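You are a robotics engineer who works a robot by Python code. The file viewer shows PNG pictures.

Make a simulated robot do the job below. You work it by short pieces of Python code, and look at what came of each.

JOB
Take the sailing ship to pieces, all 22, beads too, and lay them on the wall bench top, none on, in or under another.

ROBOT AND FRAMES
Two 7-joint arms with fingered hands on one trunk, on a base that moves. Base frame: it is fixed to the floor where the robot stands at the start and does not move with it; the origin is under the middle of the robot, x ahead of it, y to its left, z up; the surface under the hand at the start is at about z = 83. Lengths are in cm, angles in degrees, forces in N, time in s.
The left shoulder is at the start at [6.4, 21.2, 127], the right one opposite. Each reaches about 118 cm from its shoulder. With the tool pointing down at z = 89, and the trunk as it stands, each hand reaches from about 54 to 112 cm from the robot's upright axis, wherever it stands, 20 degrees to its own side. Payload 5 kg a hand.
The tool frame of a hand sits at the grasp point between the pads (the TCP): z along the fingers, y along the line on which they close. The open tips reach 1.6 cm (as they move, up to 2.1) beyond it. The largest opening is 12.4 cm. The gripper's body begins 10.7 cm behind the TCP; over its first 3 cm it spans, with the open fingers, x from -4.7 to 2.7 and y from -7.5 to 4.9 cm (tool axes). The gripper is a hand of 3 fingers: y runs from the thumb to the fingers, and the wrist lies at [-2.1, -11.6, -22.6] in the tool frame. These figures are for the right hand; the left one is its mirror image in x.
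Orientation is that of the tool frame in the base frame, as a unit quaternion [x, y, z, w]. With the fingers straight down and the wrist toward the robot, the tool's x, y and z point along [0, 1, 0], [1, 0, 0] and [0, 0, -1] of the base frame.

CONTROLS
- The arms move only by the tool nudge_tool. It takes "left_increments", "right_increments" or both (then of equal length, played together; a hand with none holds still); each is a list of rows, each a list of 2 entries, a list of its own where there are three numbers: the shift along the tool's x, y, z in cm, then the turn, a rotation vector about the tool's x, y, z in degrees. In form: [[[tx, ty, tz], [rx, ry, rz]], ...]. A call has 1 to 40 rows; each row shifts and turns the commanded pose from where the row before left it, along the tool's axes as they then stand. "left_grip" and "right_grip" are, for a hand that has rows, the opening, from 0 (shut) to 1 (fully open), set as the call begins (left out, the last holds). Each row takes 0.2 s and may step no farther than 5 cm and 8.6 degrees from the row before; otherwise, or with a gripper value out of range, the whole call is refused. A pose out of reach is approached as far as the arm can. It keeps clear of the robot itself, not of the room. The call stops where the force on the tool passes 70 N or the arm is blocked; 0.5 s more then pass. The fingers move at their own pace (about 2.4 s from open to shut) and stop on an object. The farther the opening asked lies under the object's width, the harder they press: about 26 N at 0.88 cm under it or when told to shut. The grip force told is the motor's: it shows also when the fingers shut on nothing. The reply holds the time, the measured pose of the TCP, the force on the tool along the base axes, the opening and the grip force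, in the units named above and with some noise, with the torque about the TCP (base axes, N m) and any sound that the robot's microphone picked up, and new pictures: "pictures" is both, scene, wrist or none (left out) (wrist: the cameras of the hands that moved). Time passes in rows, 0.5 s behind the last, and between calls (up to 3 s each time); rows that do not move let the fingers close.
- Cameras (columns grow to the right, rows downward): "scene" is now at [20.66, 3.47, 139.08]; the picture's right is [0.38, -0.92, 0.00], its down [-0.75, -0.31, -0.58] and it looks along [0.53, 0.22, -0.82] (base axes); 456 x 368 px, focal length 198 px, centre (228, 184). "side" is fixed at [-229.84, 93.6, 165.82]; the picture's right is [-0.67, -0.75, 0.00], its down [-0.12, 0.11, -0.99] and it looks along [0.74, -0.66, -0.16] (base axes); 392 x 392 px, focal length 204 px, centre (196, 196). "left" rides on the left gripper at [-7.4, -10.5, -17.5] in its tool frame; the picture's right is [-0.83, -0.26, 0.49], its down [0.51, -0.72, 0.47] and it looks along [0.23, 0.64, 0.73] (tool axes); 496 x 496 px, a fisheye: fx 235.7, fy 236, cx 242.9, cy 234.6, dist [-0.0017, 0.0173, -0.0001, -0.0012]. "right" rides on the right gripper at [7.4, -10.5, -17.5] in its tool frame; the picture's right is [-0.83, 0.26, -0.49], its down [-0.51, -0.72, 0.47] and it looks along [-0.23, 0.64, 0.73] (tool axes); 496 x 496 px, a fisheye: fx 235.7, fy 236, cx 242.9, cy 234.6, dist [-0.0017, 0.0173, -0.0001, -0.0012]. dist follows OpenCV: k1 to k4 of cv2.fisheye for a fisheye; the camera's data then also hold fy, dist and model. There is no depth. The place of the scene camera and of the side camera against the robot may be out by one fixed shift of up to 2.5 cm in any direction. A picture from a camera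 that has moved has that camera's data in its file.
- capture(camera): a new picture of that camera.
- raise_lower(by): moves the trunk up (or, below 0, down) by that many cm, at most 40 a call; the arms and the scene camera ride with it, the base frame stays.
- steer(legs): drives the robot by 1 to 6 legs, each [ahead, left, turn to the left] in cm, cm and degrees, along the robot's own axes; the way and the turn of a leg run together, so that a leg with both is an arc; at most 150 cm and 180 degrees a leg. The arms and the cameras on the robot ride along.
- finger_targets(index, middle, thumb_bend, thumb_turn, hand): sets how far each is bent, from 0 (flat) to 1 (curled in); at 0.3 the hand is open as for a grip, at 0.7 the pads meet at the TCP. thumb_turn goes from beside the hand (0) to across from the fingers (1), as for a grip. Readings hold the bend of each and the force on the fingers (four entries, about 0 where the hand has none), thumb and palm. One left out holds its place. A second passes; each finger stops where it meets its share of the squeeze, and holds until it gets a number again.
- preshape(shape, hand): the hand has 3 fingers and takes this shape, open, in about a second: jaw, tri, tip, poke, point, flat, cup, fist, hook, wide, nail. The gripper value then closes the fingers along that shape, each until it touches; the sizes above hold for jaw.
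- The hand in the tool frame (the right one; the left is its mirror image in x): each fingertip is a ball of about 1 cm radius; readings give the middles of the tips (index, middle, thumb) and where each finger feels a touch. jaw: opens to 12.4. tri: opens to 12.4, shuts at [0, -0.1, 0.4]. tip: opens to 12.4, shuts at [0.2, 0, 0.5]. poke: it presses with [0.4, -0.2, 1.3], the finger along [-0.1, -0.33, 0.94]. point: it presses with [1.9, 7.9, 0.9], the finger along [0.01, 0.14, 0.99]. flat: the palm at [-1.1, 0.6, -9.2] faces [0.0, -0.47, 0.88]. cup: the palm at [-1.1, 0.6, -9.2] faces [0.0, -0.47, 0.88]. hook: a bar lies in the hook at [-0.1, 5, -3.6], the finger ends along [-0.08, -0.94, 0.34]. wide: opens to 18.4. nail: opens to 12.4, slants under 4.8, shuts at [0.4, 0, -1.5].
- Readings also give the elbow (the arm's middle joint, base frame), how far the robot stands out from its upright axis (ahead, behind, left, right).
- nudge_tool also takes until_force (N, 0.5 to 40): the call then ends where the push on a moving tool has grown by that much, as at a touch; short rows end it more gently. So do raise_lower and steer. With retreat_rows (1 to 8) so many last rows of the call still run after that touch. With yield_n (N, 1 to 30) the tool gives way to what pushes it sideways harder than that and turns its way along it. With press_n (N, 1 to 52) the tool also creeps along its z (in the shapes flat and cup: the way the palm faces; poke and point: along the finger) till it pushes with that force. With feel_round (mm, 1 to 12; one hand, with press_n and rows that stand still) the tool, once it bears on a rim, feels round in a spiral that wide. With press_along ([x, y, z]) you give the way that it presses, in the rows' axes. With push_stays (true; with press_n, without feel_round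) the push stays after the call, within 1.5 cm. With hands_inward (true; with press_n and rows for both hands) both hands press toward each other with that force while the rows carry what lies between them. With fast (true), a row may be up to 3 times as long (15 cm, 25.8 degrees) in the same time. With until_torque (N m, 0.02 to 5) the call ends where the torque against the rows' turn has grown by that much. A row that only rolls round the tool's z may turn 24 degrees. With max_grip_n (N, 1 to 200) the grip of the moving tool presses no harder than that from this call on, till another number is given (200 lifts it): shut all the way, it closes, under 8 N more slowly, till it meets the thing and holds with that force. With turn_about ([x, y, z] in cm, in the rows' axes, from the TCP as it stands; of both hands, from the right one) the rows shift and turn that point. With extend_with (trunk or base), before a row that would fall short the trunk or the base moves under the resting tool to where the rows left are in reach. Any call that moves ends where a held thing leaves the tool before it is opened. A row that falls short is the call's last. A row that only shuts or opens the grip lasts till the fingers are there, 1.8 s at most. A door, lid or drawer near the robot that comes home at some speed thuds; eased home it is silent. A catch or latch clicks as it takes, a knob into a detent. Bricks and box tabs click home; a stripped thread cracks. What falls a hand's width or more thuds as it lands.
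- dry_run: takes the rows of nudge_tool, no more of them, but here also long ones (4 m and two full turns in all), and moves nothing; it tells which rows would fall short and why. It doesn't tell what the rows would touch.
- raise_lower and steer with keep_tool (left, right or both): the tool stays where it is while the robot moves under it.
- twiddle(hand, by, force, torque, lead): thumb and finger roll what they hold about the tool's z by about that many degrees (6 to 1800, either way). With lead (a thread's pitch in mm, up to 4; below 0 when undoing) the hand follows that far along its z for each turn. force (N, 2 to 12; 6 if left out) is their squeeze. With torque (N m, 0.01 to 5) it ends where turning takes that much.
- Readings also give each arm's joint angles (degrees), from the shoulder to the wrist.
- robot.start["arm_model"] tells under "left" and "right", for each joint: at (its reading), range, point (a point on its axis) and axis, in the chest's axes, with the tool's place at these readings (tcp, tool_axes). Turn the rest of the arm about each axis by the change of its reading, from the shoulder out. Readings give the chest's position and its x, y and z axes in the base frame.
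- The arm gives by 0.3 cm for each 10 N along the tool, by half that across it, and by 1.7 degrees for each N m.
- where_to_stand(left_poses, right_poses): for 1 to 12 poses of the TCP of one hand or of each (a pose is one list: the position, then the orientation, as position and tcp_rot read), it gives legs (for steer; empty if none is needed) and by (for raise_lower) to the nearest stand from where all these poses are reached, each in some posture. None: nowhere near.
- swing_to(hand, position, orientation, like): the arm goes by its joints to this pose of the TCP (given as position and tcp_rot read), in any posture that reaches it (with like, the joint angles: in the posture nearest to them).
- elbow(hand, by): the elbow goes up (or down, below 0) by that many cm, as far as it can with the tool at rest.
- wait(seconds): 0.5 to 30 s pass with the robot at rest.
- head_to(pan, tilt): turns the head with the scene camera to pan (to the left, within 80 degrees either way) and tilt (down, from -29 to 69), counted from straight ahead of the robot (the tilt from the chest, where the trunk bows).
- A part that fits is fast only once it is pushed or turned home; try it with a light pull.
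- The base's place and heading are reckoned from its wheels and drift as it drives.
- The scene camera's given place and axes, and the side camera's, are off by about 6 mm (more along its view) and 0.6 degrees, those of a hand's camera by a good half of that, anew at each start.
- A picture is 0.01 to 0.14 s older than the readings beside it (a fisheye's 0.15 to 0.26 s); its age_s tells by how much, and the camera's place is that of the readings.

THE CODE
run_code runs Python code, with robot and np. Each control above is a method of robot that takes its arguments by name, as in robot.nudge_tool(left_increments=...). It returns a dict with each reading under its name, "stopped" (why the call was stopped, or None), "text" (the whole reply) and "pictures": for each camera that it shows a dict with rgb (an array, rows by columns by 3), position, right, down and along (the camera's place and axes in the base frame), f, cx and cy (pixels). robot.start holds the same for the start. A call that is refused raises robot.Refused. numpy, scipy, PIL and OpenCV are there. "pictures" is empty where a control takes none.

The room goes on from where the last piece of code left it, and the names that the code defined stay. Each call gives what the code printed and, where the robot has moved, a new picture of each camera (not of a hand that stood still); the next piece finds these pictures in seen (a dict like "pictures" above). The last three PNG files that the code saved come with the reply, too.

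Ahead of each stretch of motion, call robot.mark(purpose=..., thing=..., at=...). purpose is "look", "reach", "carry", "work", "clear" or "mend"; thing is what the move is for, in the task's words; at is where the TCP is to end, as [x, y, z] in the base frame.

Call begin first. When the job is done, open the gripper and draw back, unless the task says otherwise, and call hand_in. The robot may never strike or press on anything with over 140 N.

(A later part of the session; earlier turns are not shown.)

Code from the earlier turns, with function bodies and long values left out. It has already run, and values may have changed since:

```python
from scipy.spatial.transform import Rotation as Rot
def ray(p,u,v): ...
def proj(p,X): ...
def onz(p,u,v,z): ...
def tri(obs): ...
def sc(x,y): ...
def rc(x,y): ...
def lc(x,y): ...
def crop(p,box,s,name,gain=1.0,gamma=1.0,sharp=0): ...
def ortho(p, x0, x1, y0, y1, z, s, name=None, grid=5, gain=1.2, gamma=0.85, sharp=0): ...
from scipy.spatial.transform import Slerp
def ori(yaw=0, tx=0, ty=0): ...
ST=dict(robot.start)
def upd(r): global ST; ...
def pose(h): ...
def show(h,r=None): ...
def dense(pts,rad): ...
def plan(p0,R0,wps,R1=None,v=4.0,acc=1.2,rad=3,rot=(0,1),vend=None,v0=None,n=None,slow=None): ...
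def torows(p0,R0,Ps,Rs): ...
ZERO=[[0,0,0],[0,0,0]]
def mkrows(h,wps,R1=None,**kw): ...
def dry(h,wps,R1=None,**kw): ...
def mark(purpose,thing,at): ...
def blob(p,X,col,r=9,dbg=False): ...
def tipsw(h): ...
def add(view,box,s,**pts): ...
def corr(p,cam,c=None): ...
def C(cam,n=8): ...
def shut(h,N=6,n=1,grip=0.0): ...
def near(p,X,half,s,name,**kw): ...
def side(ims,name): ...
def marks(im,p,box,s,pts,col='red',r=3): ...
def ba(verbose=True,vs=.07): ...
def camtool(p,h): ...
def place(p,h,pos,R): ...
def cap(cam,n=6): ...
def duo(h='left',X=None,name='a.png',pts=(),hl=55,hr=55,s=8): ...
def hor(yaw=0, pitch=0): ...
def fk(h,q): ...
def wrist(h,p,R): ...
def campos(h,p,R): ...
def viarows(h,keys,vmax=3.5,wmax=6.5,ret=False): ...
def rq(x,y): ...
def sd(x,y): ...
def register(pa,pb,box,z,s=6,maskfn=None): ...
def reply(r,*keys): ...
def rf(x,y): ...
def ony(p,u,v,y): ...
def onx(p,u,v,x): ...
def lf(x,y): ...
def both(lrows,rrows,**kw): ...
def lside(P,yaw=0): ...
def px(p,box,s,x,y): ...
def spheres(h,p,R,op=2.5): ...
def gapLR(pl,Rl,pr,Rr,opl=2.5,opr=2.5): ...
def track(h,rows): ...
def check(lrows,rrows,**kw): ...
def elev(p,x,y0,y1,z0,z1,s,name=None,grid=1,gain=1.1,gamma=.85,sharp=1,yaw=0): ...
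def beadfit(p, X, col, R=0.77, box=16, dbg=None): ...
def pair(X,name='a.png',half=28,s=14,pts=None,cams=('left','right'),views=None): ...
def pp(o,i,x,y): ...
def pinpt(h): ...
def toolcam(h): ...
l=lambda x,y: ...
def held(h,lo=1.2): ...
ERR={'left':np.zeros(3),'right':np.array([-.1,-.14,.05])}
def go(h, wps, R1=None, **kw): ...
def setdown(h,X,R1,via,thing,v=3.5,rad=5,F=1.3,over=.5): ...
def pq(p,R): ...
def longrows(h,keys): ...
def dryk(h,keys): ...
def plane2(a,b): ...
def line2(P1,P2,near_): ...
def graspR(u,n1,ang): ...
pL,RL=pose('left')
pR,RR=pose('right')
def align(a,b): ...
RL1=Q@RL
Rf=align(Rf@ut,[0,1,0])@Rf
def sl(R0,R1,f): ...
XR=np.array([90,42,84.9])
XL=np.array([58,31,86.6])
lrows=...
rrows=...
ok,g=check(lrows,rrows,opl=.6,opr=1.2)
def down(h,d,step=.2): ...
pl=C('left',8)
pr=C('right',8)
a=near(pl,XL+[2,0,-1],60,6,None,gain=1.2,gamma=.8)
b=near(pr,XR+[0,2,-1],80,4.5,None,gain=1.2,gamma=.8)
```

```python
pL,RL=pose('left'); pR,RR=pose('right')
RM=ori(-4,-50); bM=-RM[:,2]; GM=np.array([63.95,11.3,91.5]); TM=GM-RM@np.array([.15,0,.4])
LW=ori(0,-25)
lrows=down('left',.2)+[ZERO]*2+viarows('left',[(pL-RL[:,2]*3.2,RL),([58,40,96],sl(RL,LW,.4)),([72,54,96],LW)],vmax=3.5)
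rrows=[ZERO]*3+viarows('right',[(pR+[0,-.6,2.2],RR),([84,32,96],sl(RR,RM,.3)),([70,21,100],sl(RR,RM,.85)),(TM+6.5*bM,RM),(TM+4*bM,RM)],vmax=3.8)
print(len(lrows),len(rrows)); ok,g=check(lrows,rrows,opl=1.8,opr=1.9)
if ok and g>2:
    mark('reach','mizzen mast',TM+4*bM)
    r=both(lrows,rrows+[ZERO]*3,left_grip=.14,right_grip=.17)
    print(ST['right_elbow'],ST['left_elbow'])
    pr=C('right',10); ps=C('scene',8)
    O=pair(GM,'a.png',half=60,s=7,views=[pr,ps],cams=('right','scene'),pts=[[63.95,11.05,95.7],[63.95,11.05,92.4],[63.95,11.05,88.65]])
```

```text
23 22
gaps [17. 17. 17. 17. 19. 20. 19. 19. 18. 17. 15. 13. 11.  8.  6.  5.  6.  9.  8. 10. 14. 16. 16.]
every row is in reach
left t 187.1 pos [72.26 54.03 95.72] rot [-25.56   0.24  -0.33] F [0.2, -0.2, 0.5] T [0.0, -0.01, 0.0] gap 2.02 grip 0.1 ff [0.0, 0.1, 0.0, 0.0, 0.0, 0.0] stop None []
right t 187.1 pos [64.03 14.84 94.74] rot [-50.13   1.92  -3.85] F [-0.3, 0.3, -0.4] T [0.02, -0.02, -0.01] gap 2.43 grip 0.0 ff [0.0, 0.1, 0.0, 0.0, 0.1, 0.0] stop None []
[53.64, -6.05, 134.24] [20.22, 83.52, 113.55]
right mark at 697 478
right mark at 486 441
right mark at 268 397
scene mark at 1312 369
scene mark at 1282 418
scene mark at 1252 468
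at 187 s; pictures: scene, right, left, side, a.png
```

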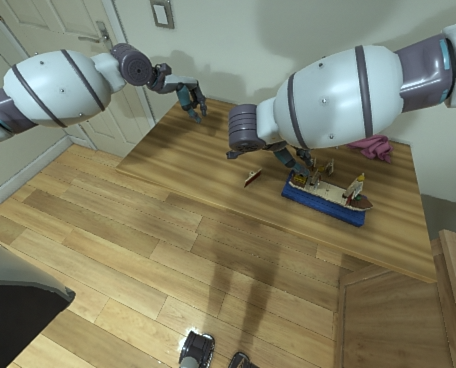

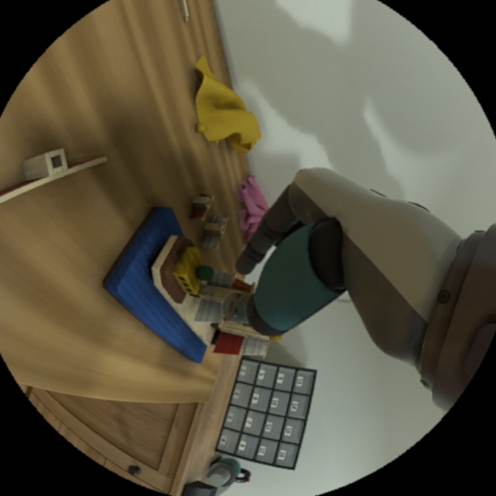

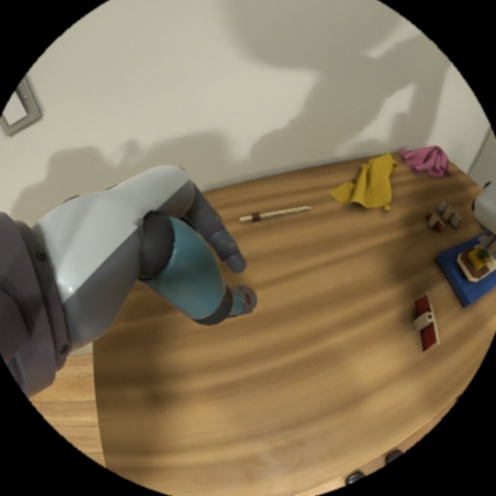

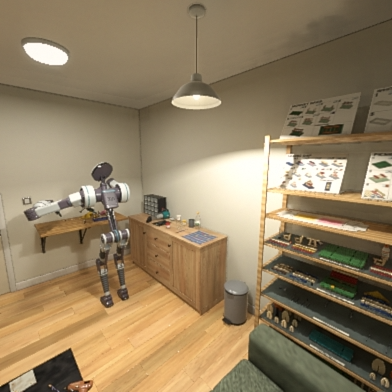

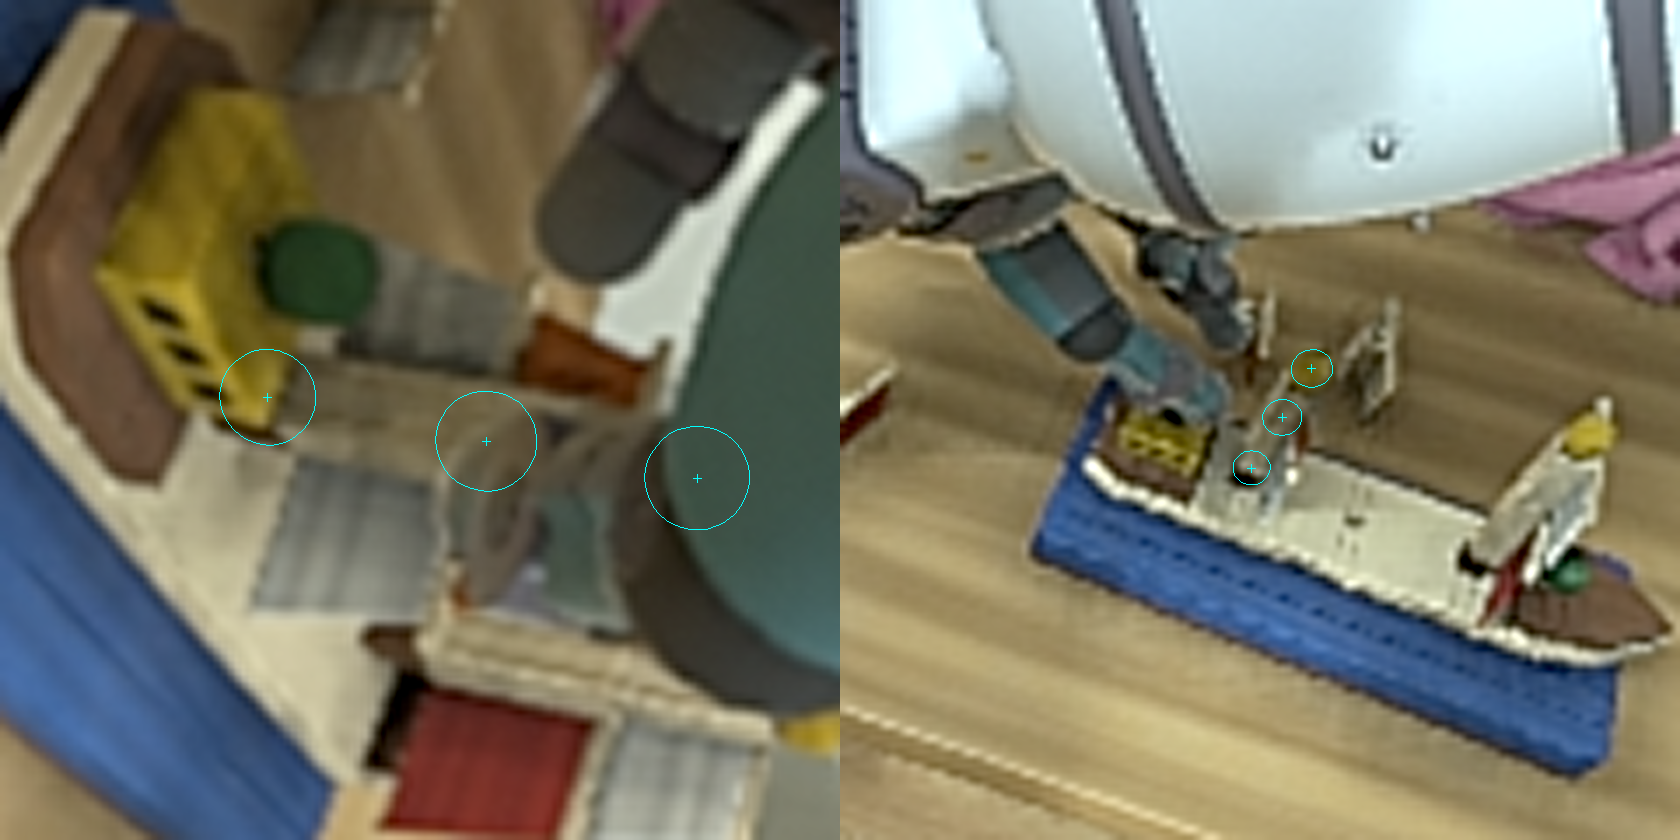

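```python
GM=np.array([63.95,11.38,91.4]); TM=GM-RM@np.array([.15,0,.4]); mark('reach','mizzen mast',TM); ERR['right']=np.zeros(3)
go('right',[TM],RM,v=1.2,acc=.5,opts=dict(until_force=3))
shut('right',9,n=3)
pr=C('right',10); ps=C('scene',8)
O=pair(GM,'a.png',half=60,s=7,views=[pr,ps],cams=('right','scene'),pts=[[63.95,11.05,95.7],[63.95,11.05,92.4],[63.95,11.05,88.65]]); print(ST['right_fingertips'],ST['right_touch'])
```

```text
right t 189.6 pos [63.91 11.69 91.63] rot [-50.13   1.92  -3.85] F [0.2, 0.9, 0.1] T [0.03, -0.02, 0.01] gap 2.53 grip 3.6 ff [0.2, 0.0, 0.0, 0.1, 0.2, 0.0] stop None []
right t 190.7 pos [63.92 11.67 91.66] rot [-50.13   1.92  -3.85] F [0.1, 0.9, 0.5] T [0.01, -0.04, 0.01] gap 1.48 grip 3.9 ff [0.5, 0.1, 0.0, 0.0, 0.5, 0.0] stop None []
  tips [[65.23, 11.54, 91.14], [63.9, 16.01, 96.94], [62.5, 11.69, 91.45]]
right mark at 752 488
right mark at 502 451
right mark at 239 407
scene mark at 1312 369
scene mark at 1282 418
scene mark at 1252 468
[[0.38, 1.32, 0.36], [-1.28, -0.35, -6.7], [0.11, -1.42, 0.2]] [[0.0, 0.99, 0.75], None, [-0.23, -1.0, 0.81]]
at 191 s; pictures: scene, right, side, a.png
```

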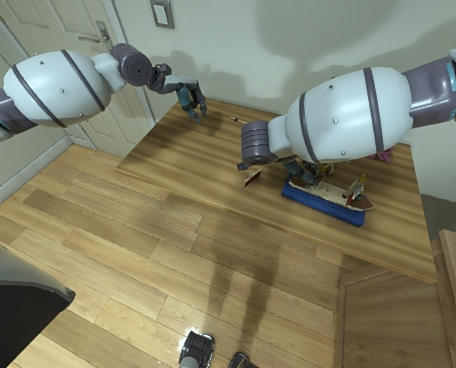

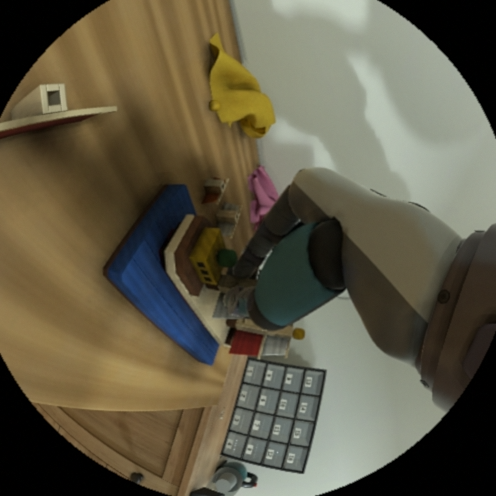

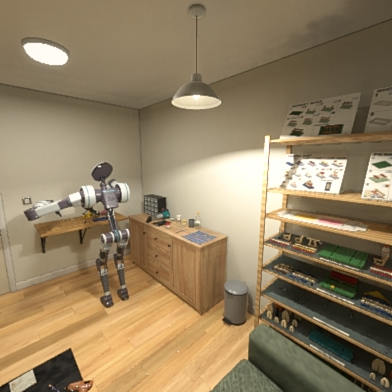

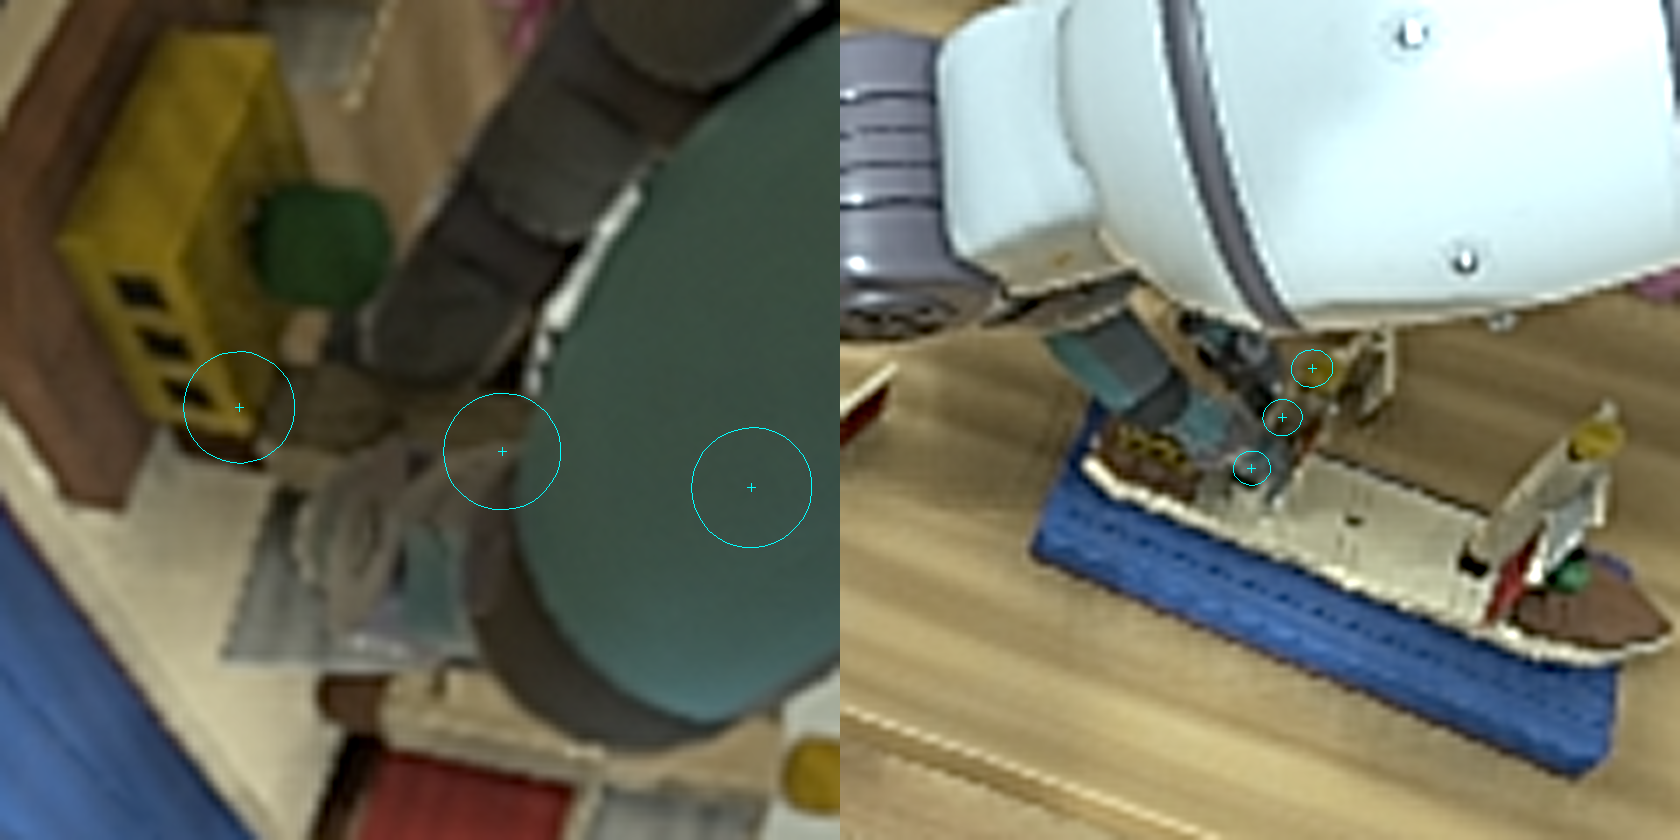

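```python
r=robot.capture(camera='right'); print(r['text'])
```

```text
taken
at 191 s; pictures: none, as the robot has not moved
```

```python
shut('right',10,n=2); print(ST['right_fingertips'],ST['right_touch'])
```

```text
right t 191.6 pos [63.91 11.69 91.67] rot [-50.13   1.92  -3.85] F [0.8, -0.1, 0.2] T [-0.02, -0.03, 0.02] gap 1.1 grip 4.5 ff [1.1, 0.0, 0.0, 0.0, 0.8, 0.1] stop None []
  tips [[65.15, 11.44, 91.19], [63.89, 16.03, 96.95], [62.65, 11.73, 91.44]]
[[0.26, 1.26, 0.43], [-1.28, -0.35, -6.7], [0.15, -1.26, 0.19]] [[0.25, 0.68, 0.49], None, [-0.03, -0.57, 0.24]]
at 192 s; pictures: scene, side
```

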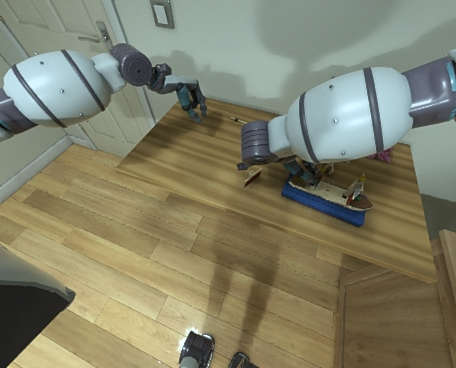

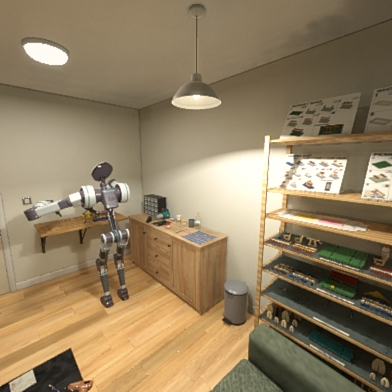

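```python
p=pose('right')[0]; mark('carry','mizzen mast',p+[0,0,4.5])
go('right',[p+[0,0,4.5]],v=.7,acc=.3,pre=4,hold=2,opts=dict(until_force=6)); print(ST['right_fingertips'],ST['right_touch'])
pr=C('right',10); ps=C('scene',8)
O=pair(GM+[0,0,2],'a.png',half=60,s=7,views=[pr,ps],cams=('right','scene'),pts=[[63.95,11.2,100.2],[63.95,11.2,93.15],[63.95,11.2,90.3]])
```

```text
right t 195.0 pos [64.02 11.73 96.17] rot [-50.13   1.92  -3.85] F [1.3, 1.1, 0.1] T [-0.02, 0.04, -0.02] gap 0.08 grip 4.4 ff [0.8, 0.0, 0.0, 0.1, 0.7, 0.0] stop None []
[[0.39, 0.69, 0.45], [-1.3, -0.44, -6.79], [0.11, -0.7, 0.3]] [[-0.25, 0.79, 1.4], None, [-0.51, -0.39, 0.84]]
right mark at 932 512
right mark at 417 432
right mark at 236 398
scene mark at 1340 321
scene mark at 1272 434
scene mark at 1248 474
at 195 s; pictures: scene, right, side, a.png
```

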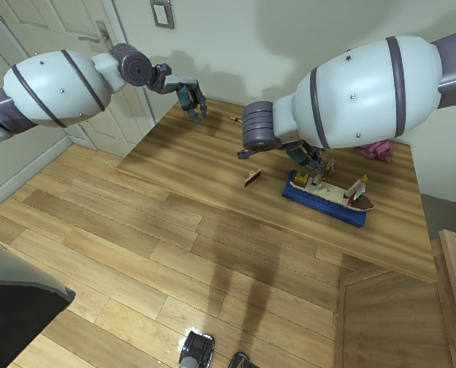

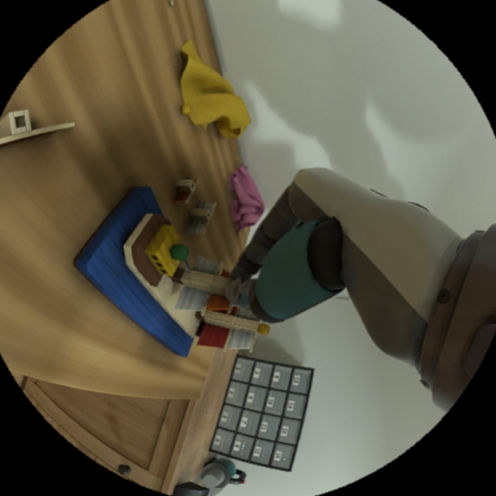

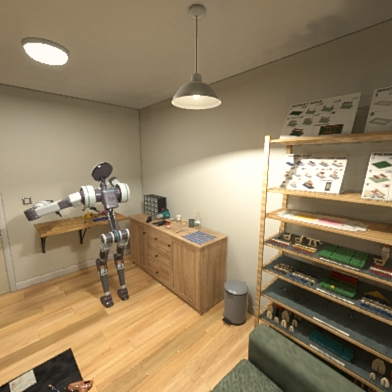

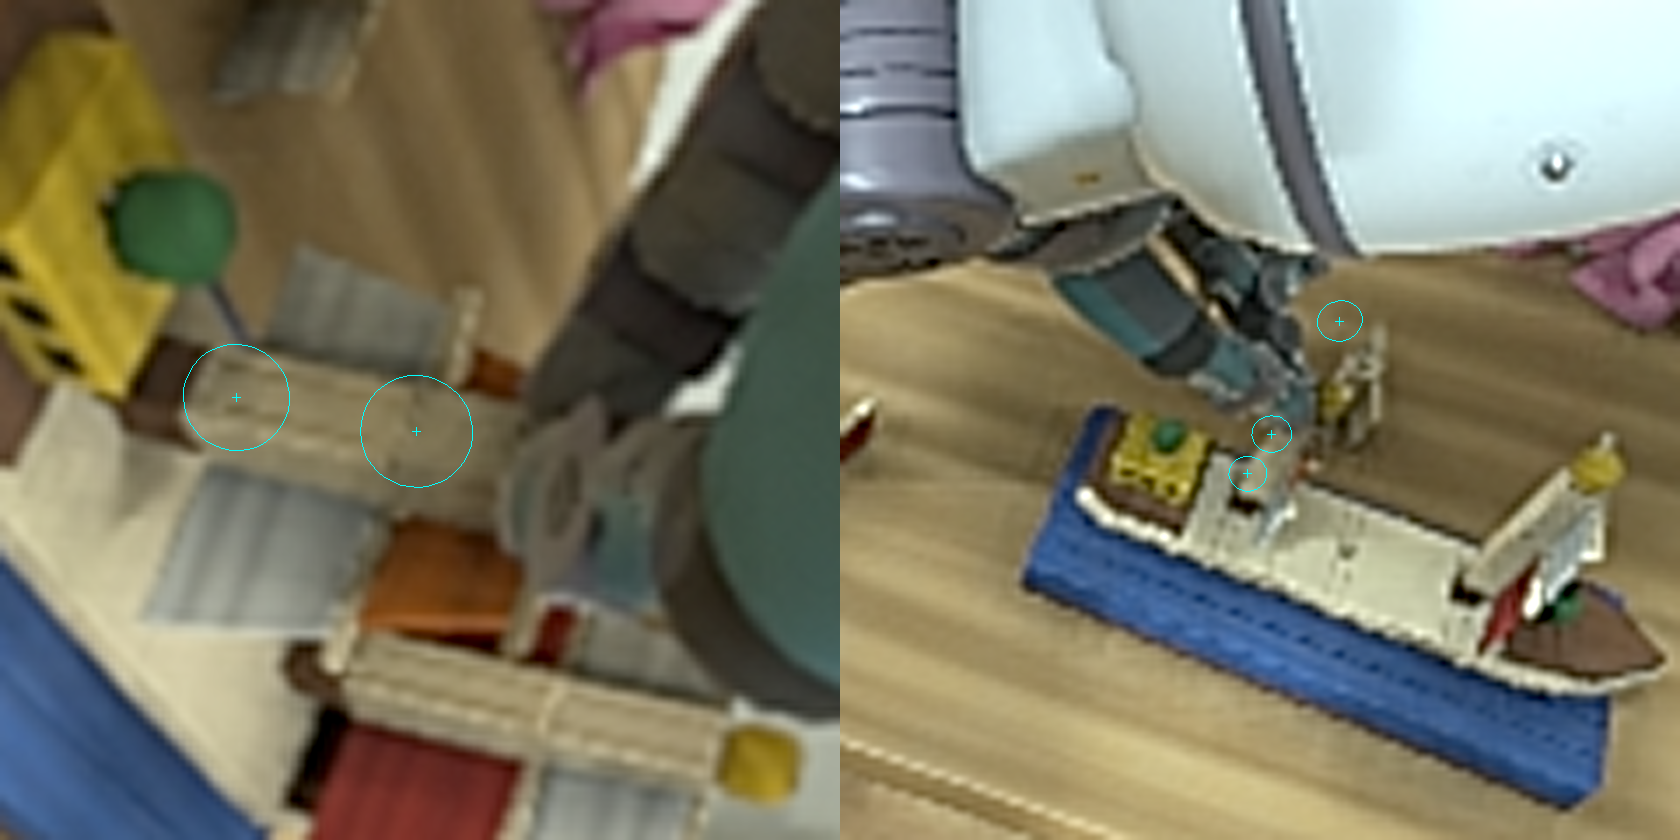

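```python
def boxof(p,X,half): 
    u_,v_=proj(p,np.array(X)); return (int(u_)-half,int(v_)-half)
b0=boxof(ps,[63.95,11.38,91.4],60); b1=O[1][1]
print(b0,b1)
print('hole before',onz(ps,b0[0]+(1355-840)/7-.5,b0[1]+521/7-.5,88.0),'now',onz(*pp(O,1,1345,551),88.0))
g2=blob(pr,np.array([64.2,15.2,90.87]),'g'); print(onz(pr,*g2[:2],90.87)); g3=blob(ps,np.array([64.2,15.2,90.87]),'g',r=4); print(onz(ps,*g3[:2],90.87),tri([(pr,*g2[:2]),(ps,*g3[:2])]))
print('collar',tri([pp(O,0,160,390),pp(O,1,1247,498)]))
print('fore bead',tri([pp(O,0,760,765),pp(O,1,1597,468)]))
```

```text
(254, 116) (256, 112, 376, 232)
hole before [63.34  6.22 88.  ] now [63.3   6.04 88.  ]
[64.24 15.16 90.87]
[64.24 14.93 90.87] (array([64.39, 14.9 , 90.69]), array([0., 0.]))
collar (array([64.05, 10.66, 88.66]), array([0.04, 0.04]))
fore bead (array([63.25,  0.39, 97.15]), array([0.04, 0.04]))
at 195 s; pictures: none, as the robot has not moved
```

```python
GM=np.array([64.02,11.15,91.35]); TM=GM-RM@np.array([.15,0,.4]); mark('mend','mizzen mast',TM); p=pose('right')[0]
go('right',[p+[0,1.1,0],TM+[0,1.0,1.0],TM],RM,grip=.16,v=1.0,acc=.4,rad=1,hold=2,opts=dict(until_force=3)); print(ST['right_touch'],tipsw('right'))
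pr=C('right',10); ps=C('scene',8)
O=pair(GM,'a.png',half=60,s=7,views=[pr,ps],cams=('right','scene'),pts=[[64.02,10.55,95.7],[64.02,10.7,92.4],[64.05,10.85,88.65]])
```

```text
right t 198.1 pos [64.22 11.49 91.7 ] rot [-50.03   1.34  -3.76] F [-0.1, -0.5, -0.4] T [-0.02, -0.01, 0.0] gap 1.92 grip 0.1 ff [0.3, 0.0, 0.1, 0.0, 0.4, 0.0] stop None []
[[-0.45, 2.04, 1.5], None, [-0.84, -2.27, 1.48]] [[66.09 11.17 91.27]
 [64.02 15.07 96.29]
 [62.11 11.32 91.49]]
right mark at 760 490
right mark at 511 451
right mark at 246 401
scene mark at 1318 364
scene mark at 1284 412
scene mark at 1250 461
at 198 s; pictures: scene, right, side, a.png
```

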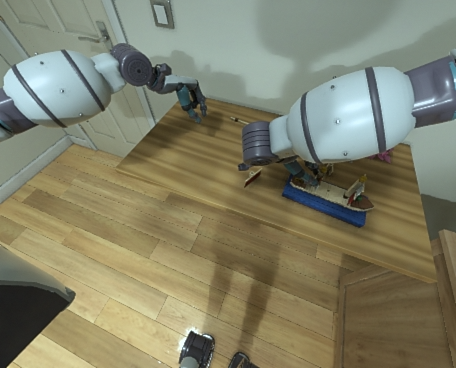

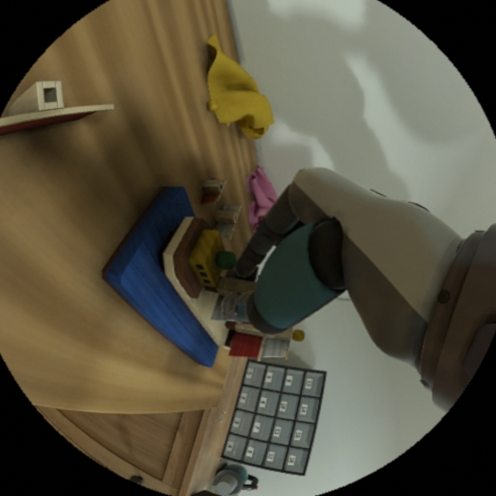

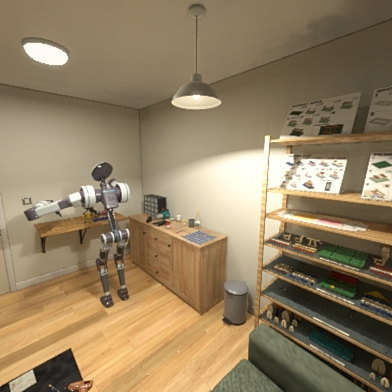

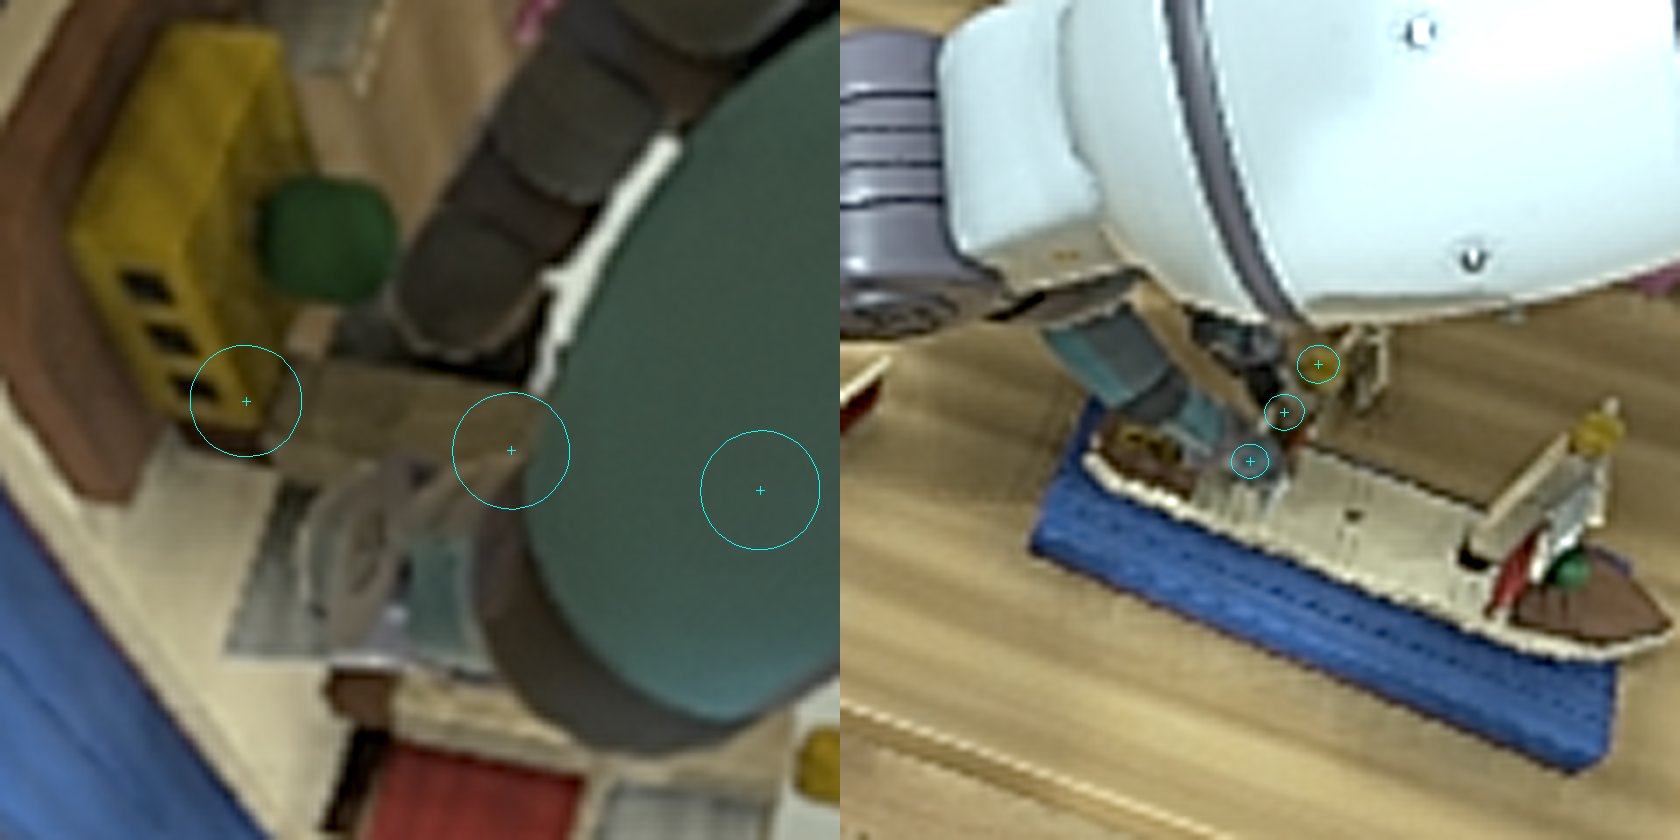

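```python
R=pose('right')[1]; mark('reach','mizzen mast',pose('right')[0]+[-.12,.12,0])
r=upd(robot.nudge_tool(right_increments=[[(R.T@np.array([-.12,.12,0])).tolist(),[0,0,0]],ZERO]))
shut('right',9,n=3); print(ST['right_fingertips'],ST['right_touch'])
```

```text
right t 200.6 pos [64.08 11.64 91.71] rot [-50.03   1.34  -3.76] F [0.3, -0.5, -0.6] T [-0.03, -0.03, 0.0] gap 0.92 grip 9.2 ff [5.9, 0.1, 0.1, 0.0, 5.5, 0.0] stop None []
  tips [[65.26, 11.3, 91.14], [63.81, 15.6, 96.58], [62.62, 11.51, 91.49]]
[[0.27, 1.2, 0.57], [-1.21, -0.5, -6.15], [0.01, -1.45, 0.31]] [[0.34, 0.59, 0.52], None, [0.01, -0.66, 0.34]]
at 201 s; pictures: scene, right, side
```

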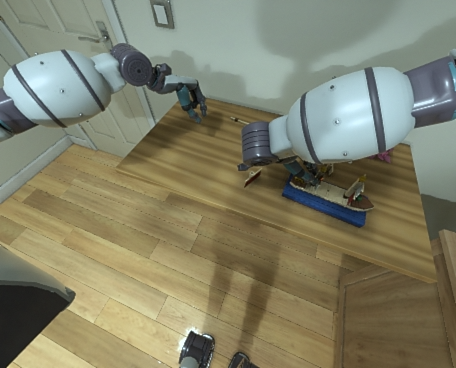

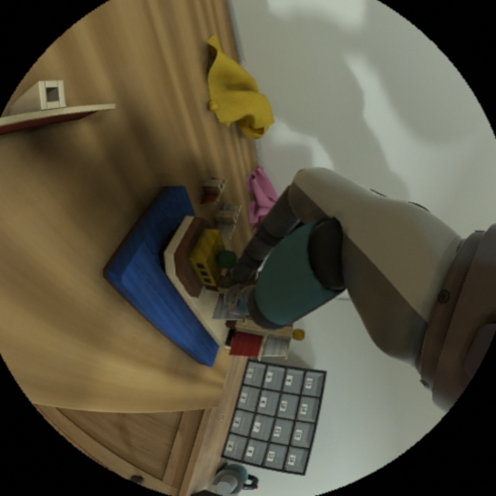

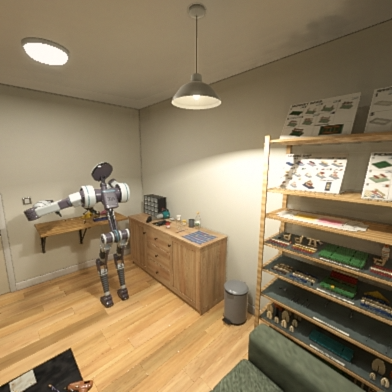

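```python
p=pose('right')[0]; mark('carry','mizzen mast',p+[0,0,4.0])
go('right',[p+[0,0,4.0]],v=.6,acc=.25,hold=2,opts=dict(until_force=7)); print(ST['right_fingertips'],ST['right_touch'])
pr=C('right',10); ps=C('scene',8)
O=pair(GM+[0,0,2],'a.png',half=60,s=7,views=[pr,ps],cams=('right','scene'),pts=[[64.0,10.7,99.7],[64,10.7,92.65],[64,10.7,89.8]])
```

```text
right t 203.5 pos [63.95 11.51 95.68] rot [-50.03   1.34  -3.76] F [0.3, 0.2, 0.1] T [-0.01, 0.01, -0.01] gap 0.26 grip 3.9 ff [0.6, 0.0, 0.0, 0.1, 0.5, 0.0] stop None []
[[0.39, 0.62, 0.46], [-1.31, -0.44, -6.69], [0.14, -0.9, 0.21]] [[-0.14, 0.63, 1.22], None, [-0.09, -0.47, 0.76]]
right mark at 898 511
right mark at 388 435
right mark at 209 403
scene mark at 1341 333
scene mark at 1272 444
scene mark at 1248 483
at 204 s; pictures: scene, right, side, a.png
```

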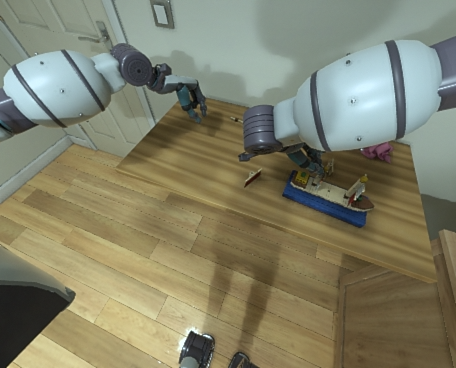

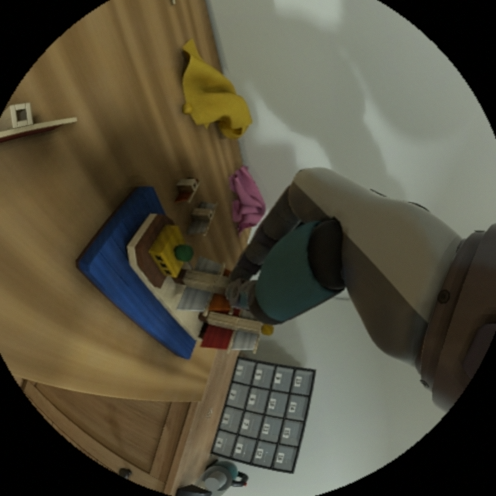

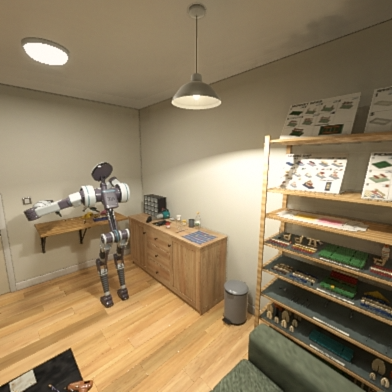

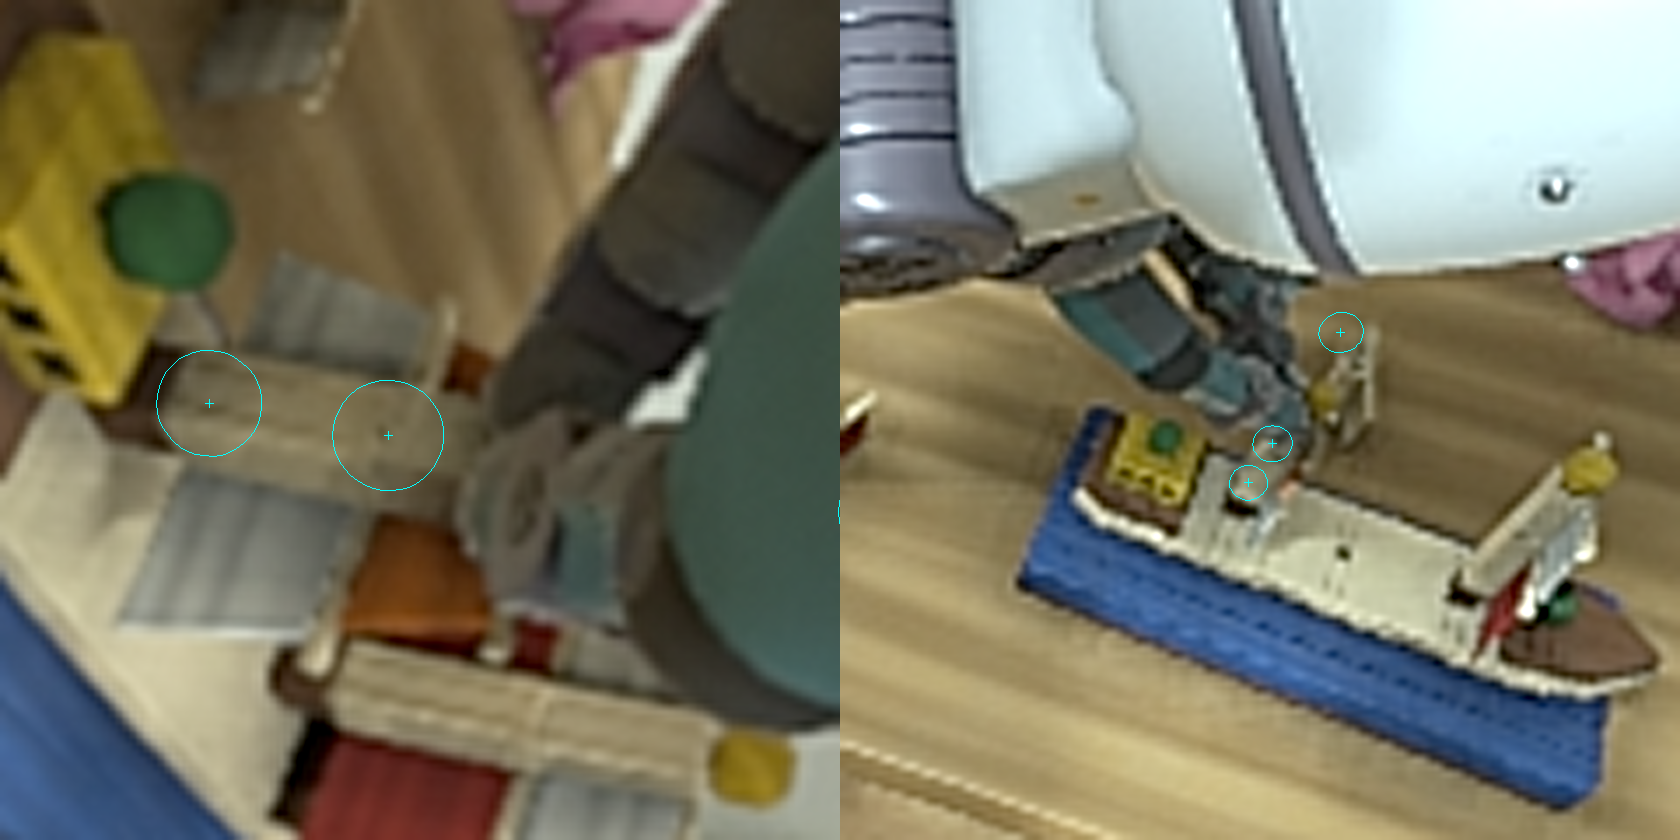

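```python
p,R=pose('right'); RV=ori(-6,0); Tp=np.array([64.0,10.95,98.6]); mark('mend','mizzen mast',Tp)
rows=viarows('right',[(p+[0,1.3,1.2],sl(R,RV,.15)),([64,12.3,99.3],sl(R,RV,.65)),(Tp,RV)],vmax=1.5)
r=upd(robot.nudge_tool(right_increments=rows+[ZERO]*3,right_grip=.18)); show('right')
pr=C('right',10); ps=C('scene',8); pl=C('left',8)
b_=blob(pr,np.array([64,10.6,95.65]),'y',r=14); Bm=onz(pr,*b_[:2],95.65); print(b_,Bm)
O=pair(Bm,'a.png',half=50,s=8,views=[pr,ps],cams=('right','scene'),pts=[Bm,Bm-[0,0,.75]]); print(tipsw('right'))
```

```text
right t 206.5 pos [63.91 10.85 98.52] rot [-0.08  0.08 -5.91] F [-0.5, 0.7, 0.1] T [-0.01, -0.01, 0.01] gap 2.15 grip 0.0 ff [0.0, 0.0, 0.0, 0.0, 0.1, 0.1] stop None []
(np.float64(230.8602118893467), np.float64(289.67662350402196), np.float64(0.5560742671417709)) [64.19 10.69 95.65]
right mark at 411 409
right mark at 384 425
scene mark at 1206 405
scene mark at 1198 418
[[ 66.02  10.8   97.97]
 [ 63.26   9.58 104.27]
 [ 61.7   11.11  98.27]]
at 207 s; pictures: scene, right, side, a.png
```

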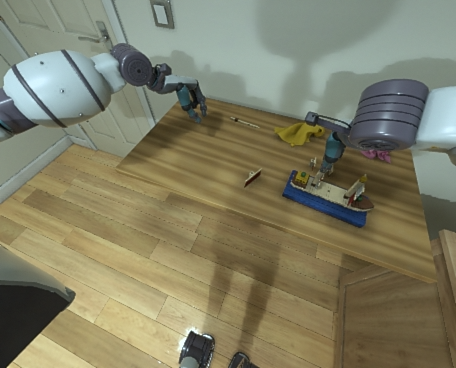

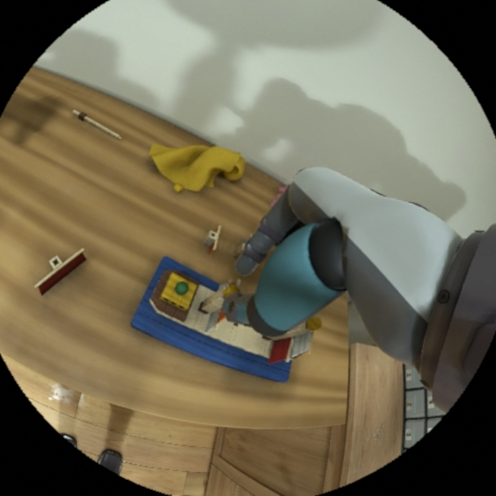

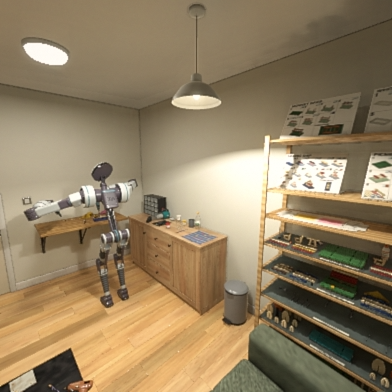

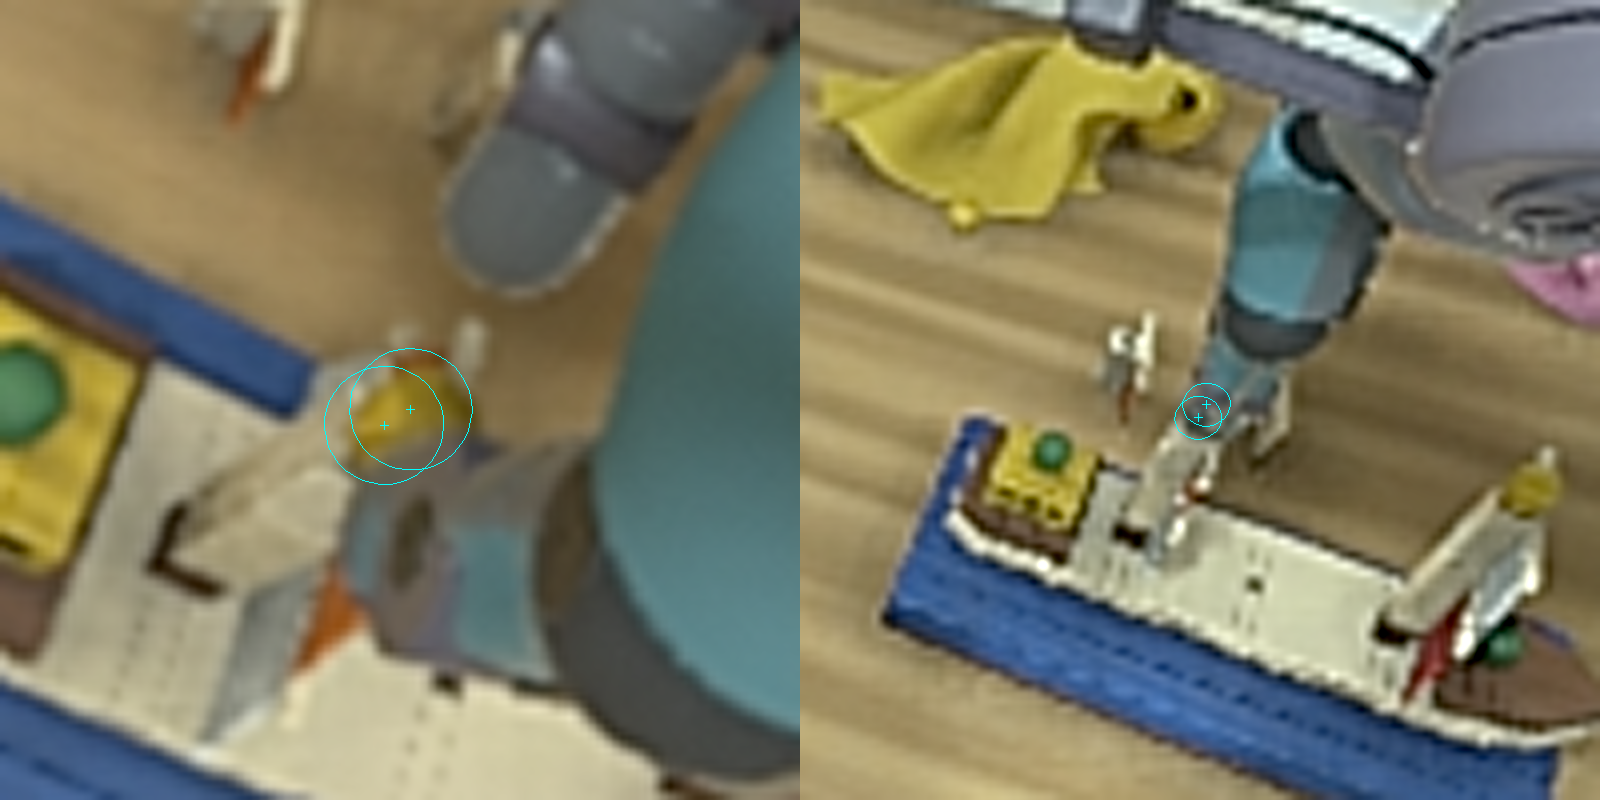

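```python
Bm=onz(*pp(O,0,415,429),95.65); print(Bm)
print('yard far end',onz(*pp(O,0,470,335),94.8),'collar corner',onz(*pp(O,0,152,562),88.05))
O=pair(Bm,'a.png',half=30,s=13,views=[pr,pl],cams=('right','left'),pts=[Bm])
```

```text
[63.95 10.58 95.65]
yard far end [65.97  9.73 94.8 ] collar corner [63.55 11.23 88.05]
right mark at 401 398
left mark at 1179 397
at 207 s; pictures: a.png
```

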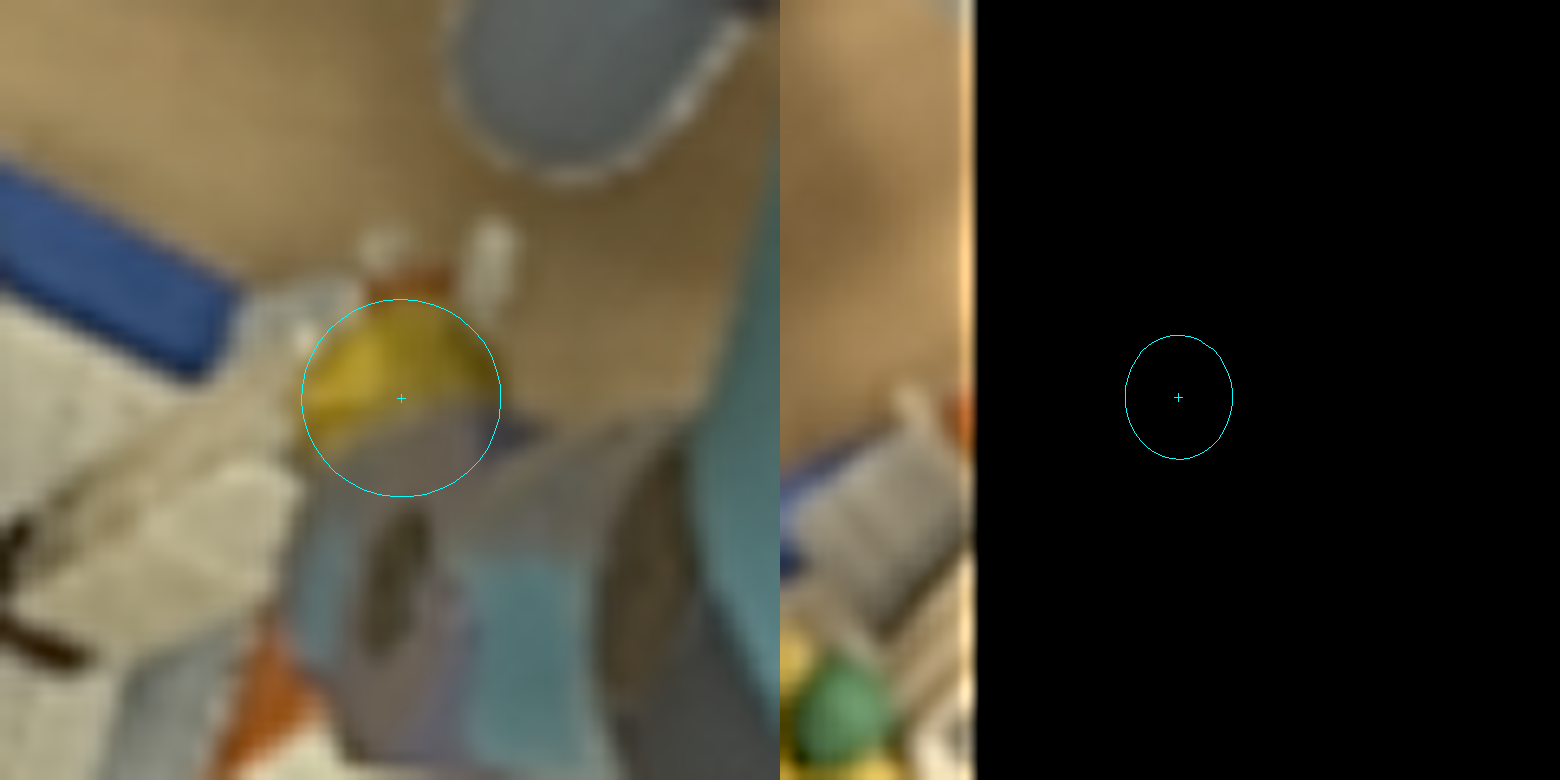

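```python
T=np.array([63.92,10.8,94.62]); mark('reach','mizzen mast',T)
go('right',[T],RV,v=1.0,acc=.4,opts=dict(until_force=3)); print(ST['right_touch'],tipsw('right'))
if max(ST['right_finger forces'][0],ST['right_finger forces'][4])<.2:
    shut('right',8,n=3); print(ST['right_fingertips'],ST['right_touch'])
```

```text
right t 208.6 pos [64.06 10.87 94.71] rot [-0.08  0.24 -5.91] F [-0.6, 0.2, -0.1] T [0.01, -0.02, -0.01] gap 2.15 grip 0.1 ff [0.1, 0.0, 0.0, 0.0, 0.0, 0.0] stop None []
[[-0.14, 0.63, 1.22], None, [-0.09, -0.47, 0.76]] [[ 66.16  10.82  94.15]
 [ 63.43   9.6  100.46]
 [ 61.85  11.13  94.47]]
right t 209.8 pos [64.07 10.87 94.75] rot [-0.08  0.08 -5.91] F [-0.2, 0.0, 0.4] T [0.03, -0.05, 0.02] gap 0.57 grip 8.5 ff [7.0, 0.0, 0.0, 0.0, 6.7, 0.0] stop None []
  tips [[65.2, 11.06, 94.22], [63.67, 9.52, 100.76], [62.56, 11.01, 94.41]]
[[0.31, 1.1, 0.53], [-1.39, -0.27, -6.01], [-0.02, -1.52, 0.34]] [[0.32, 0.54, 0.5], None, [0.1, -0.72, 0.28]]
at 210 s; pictures: scene, right, side
```

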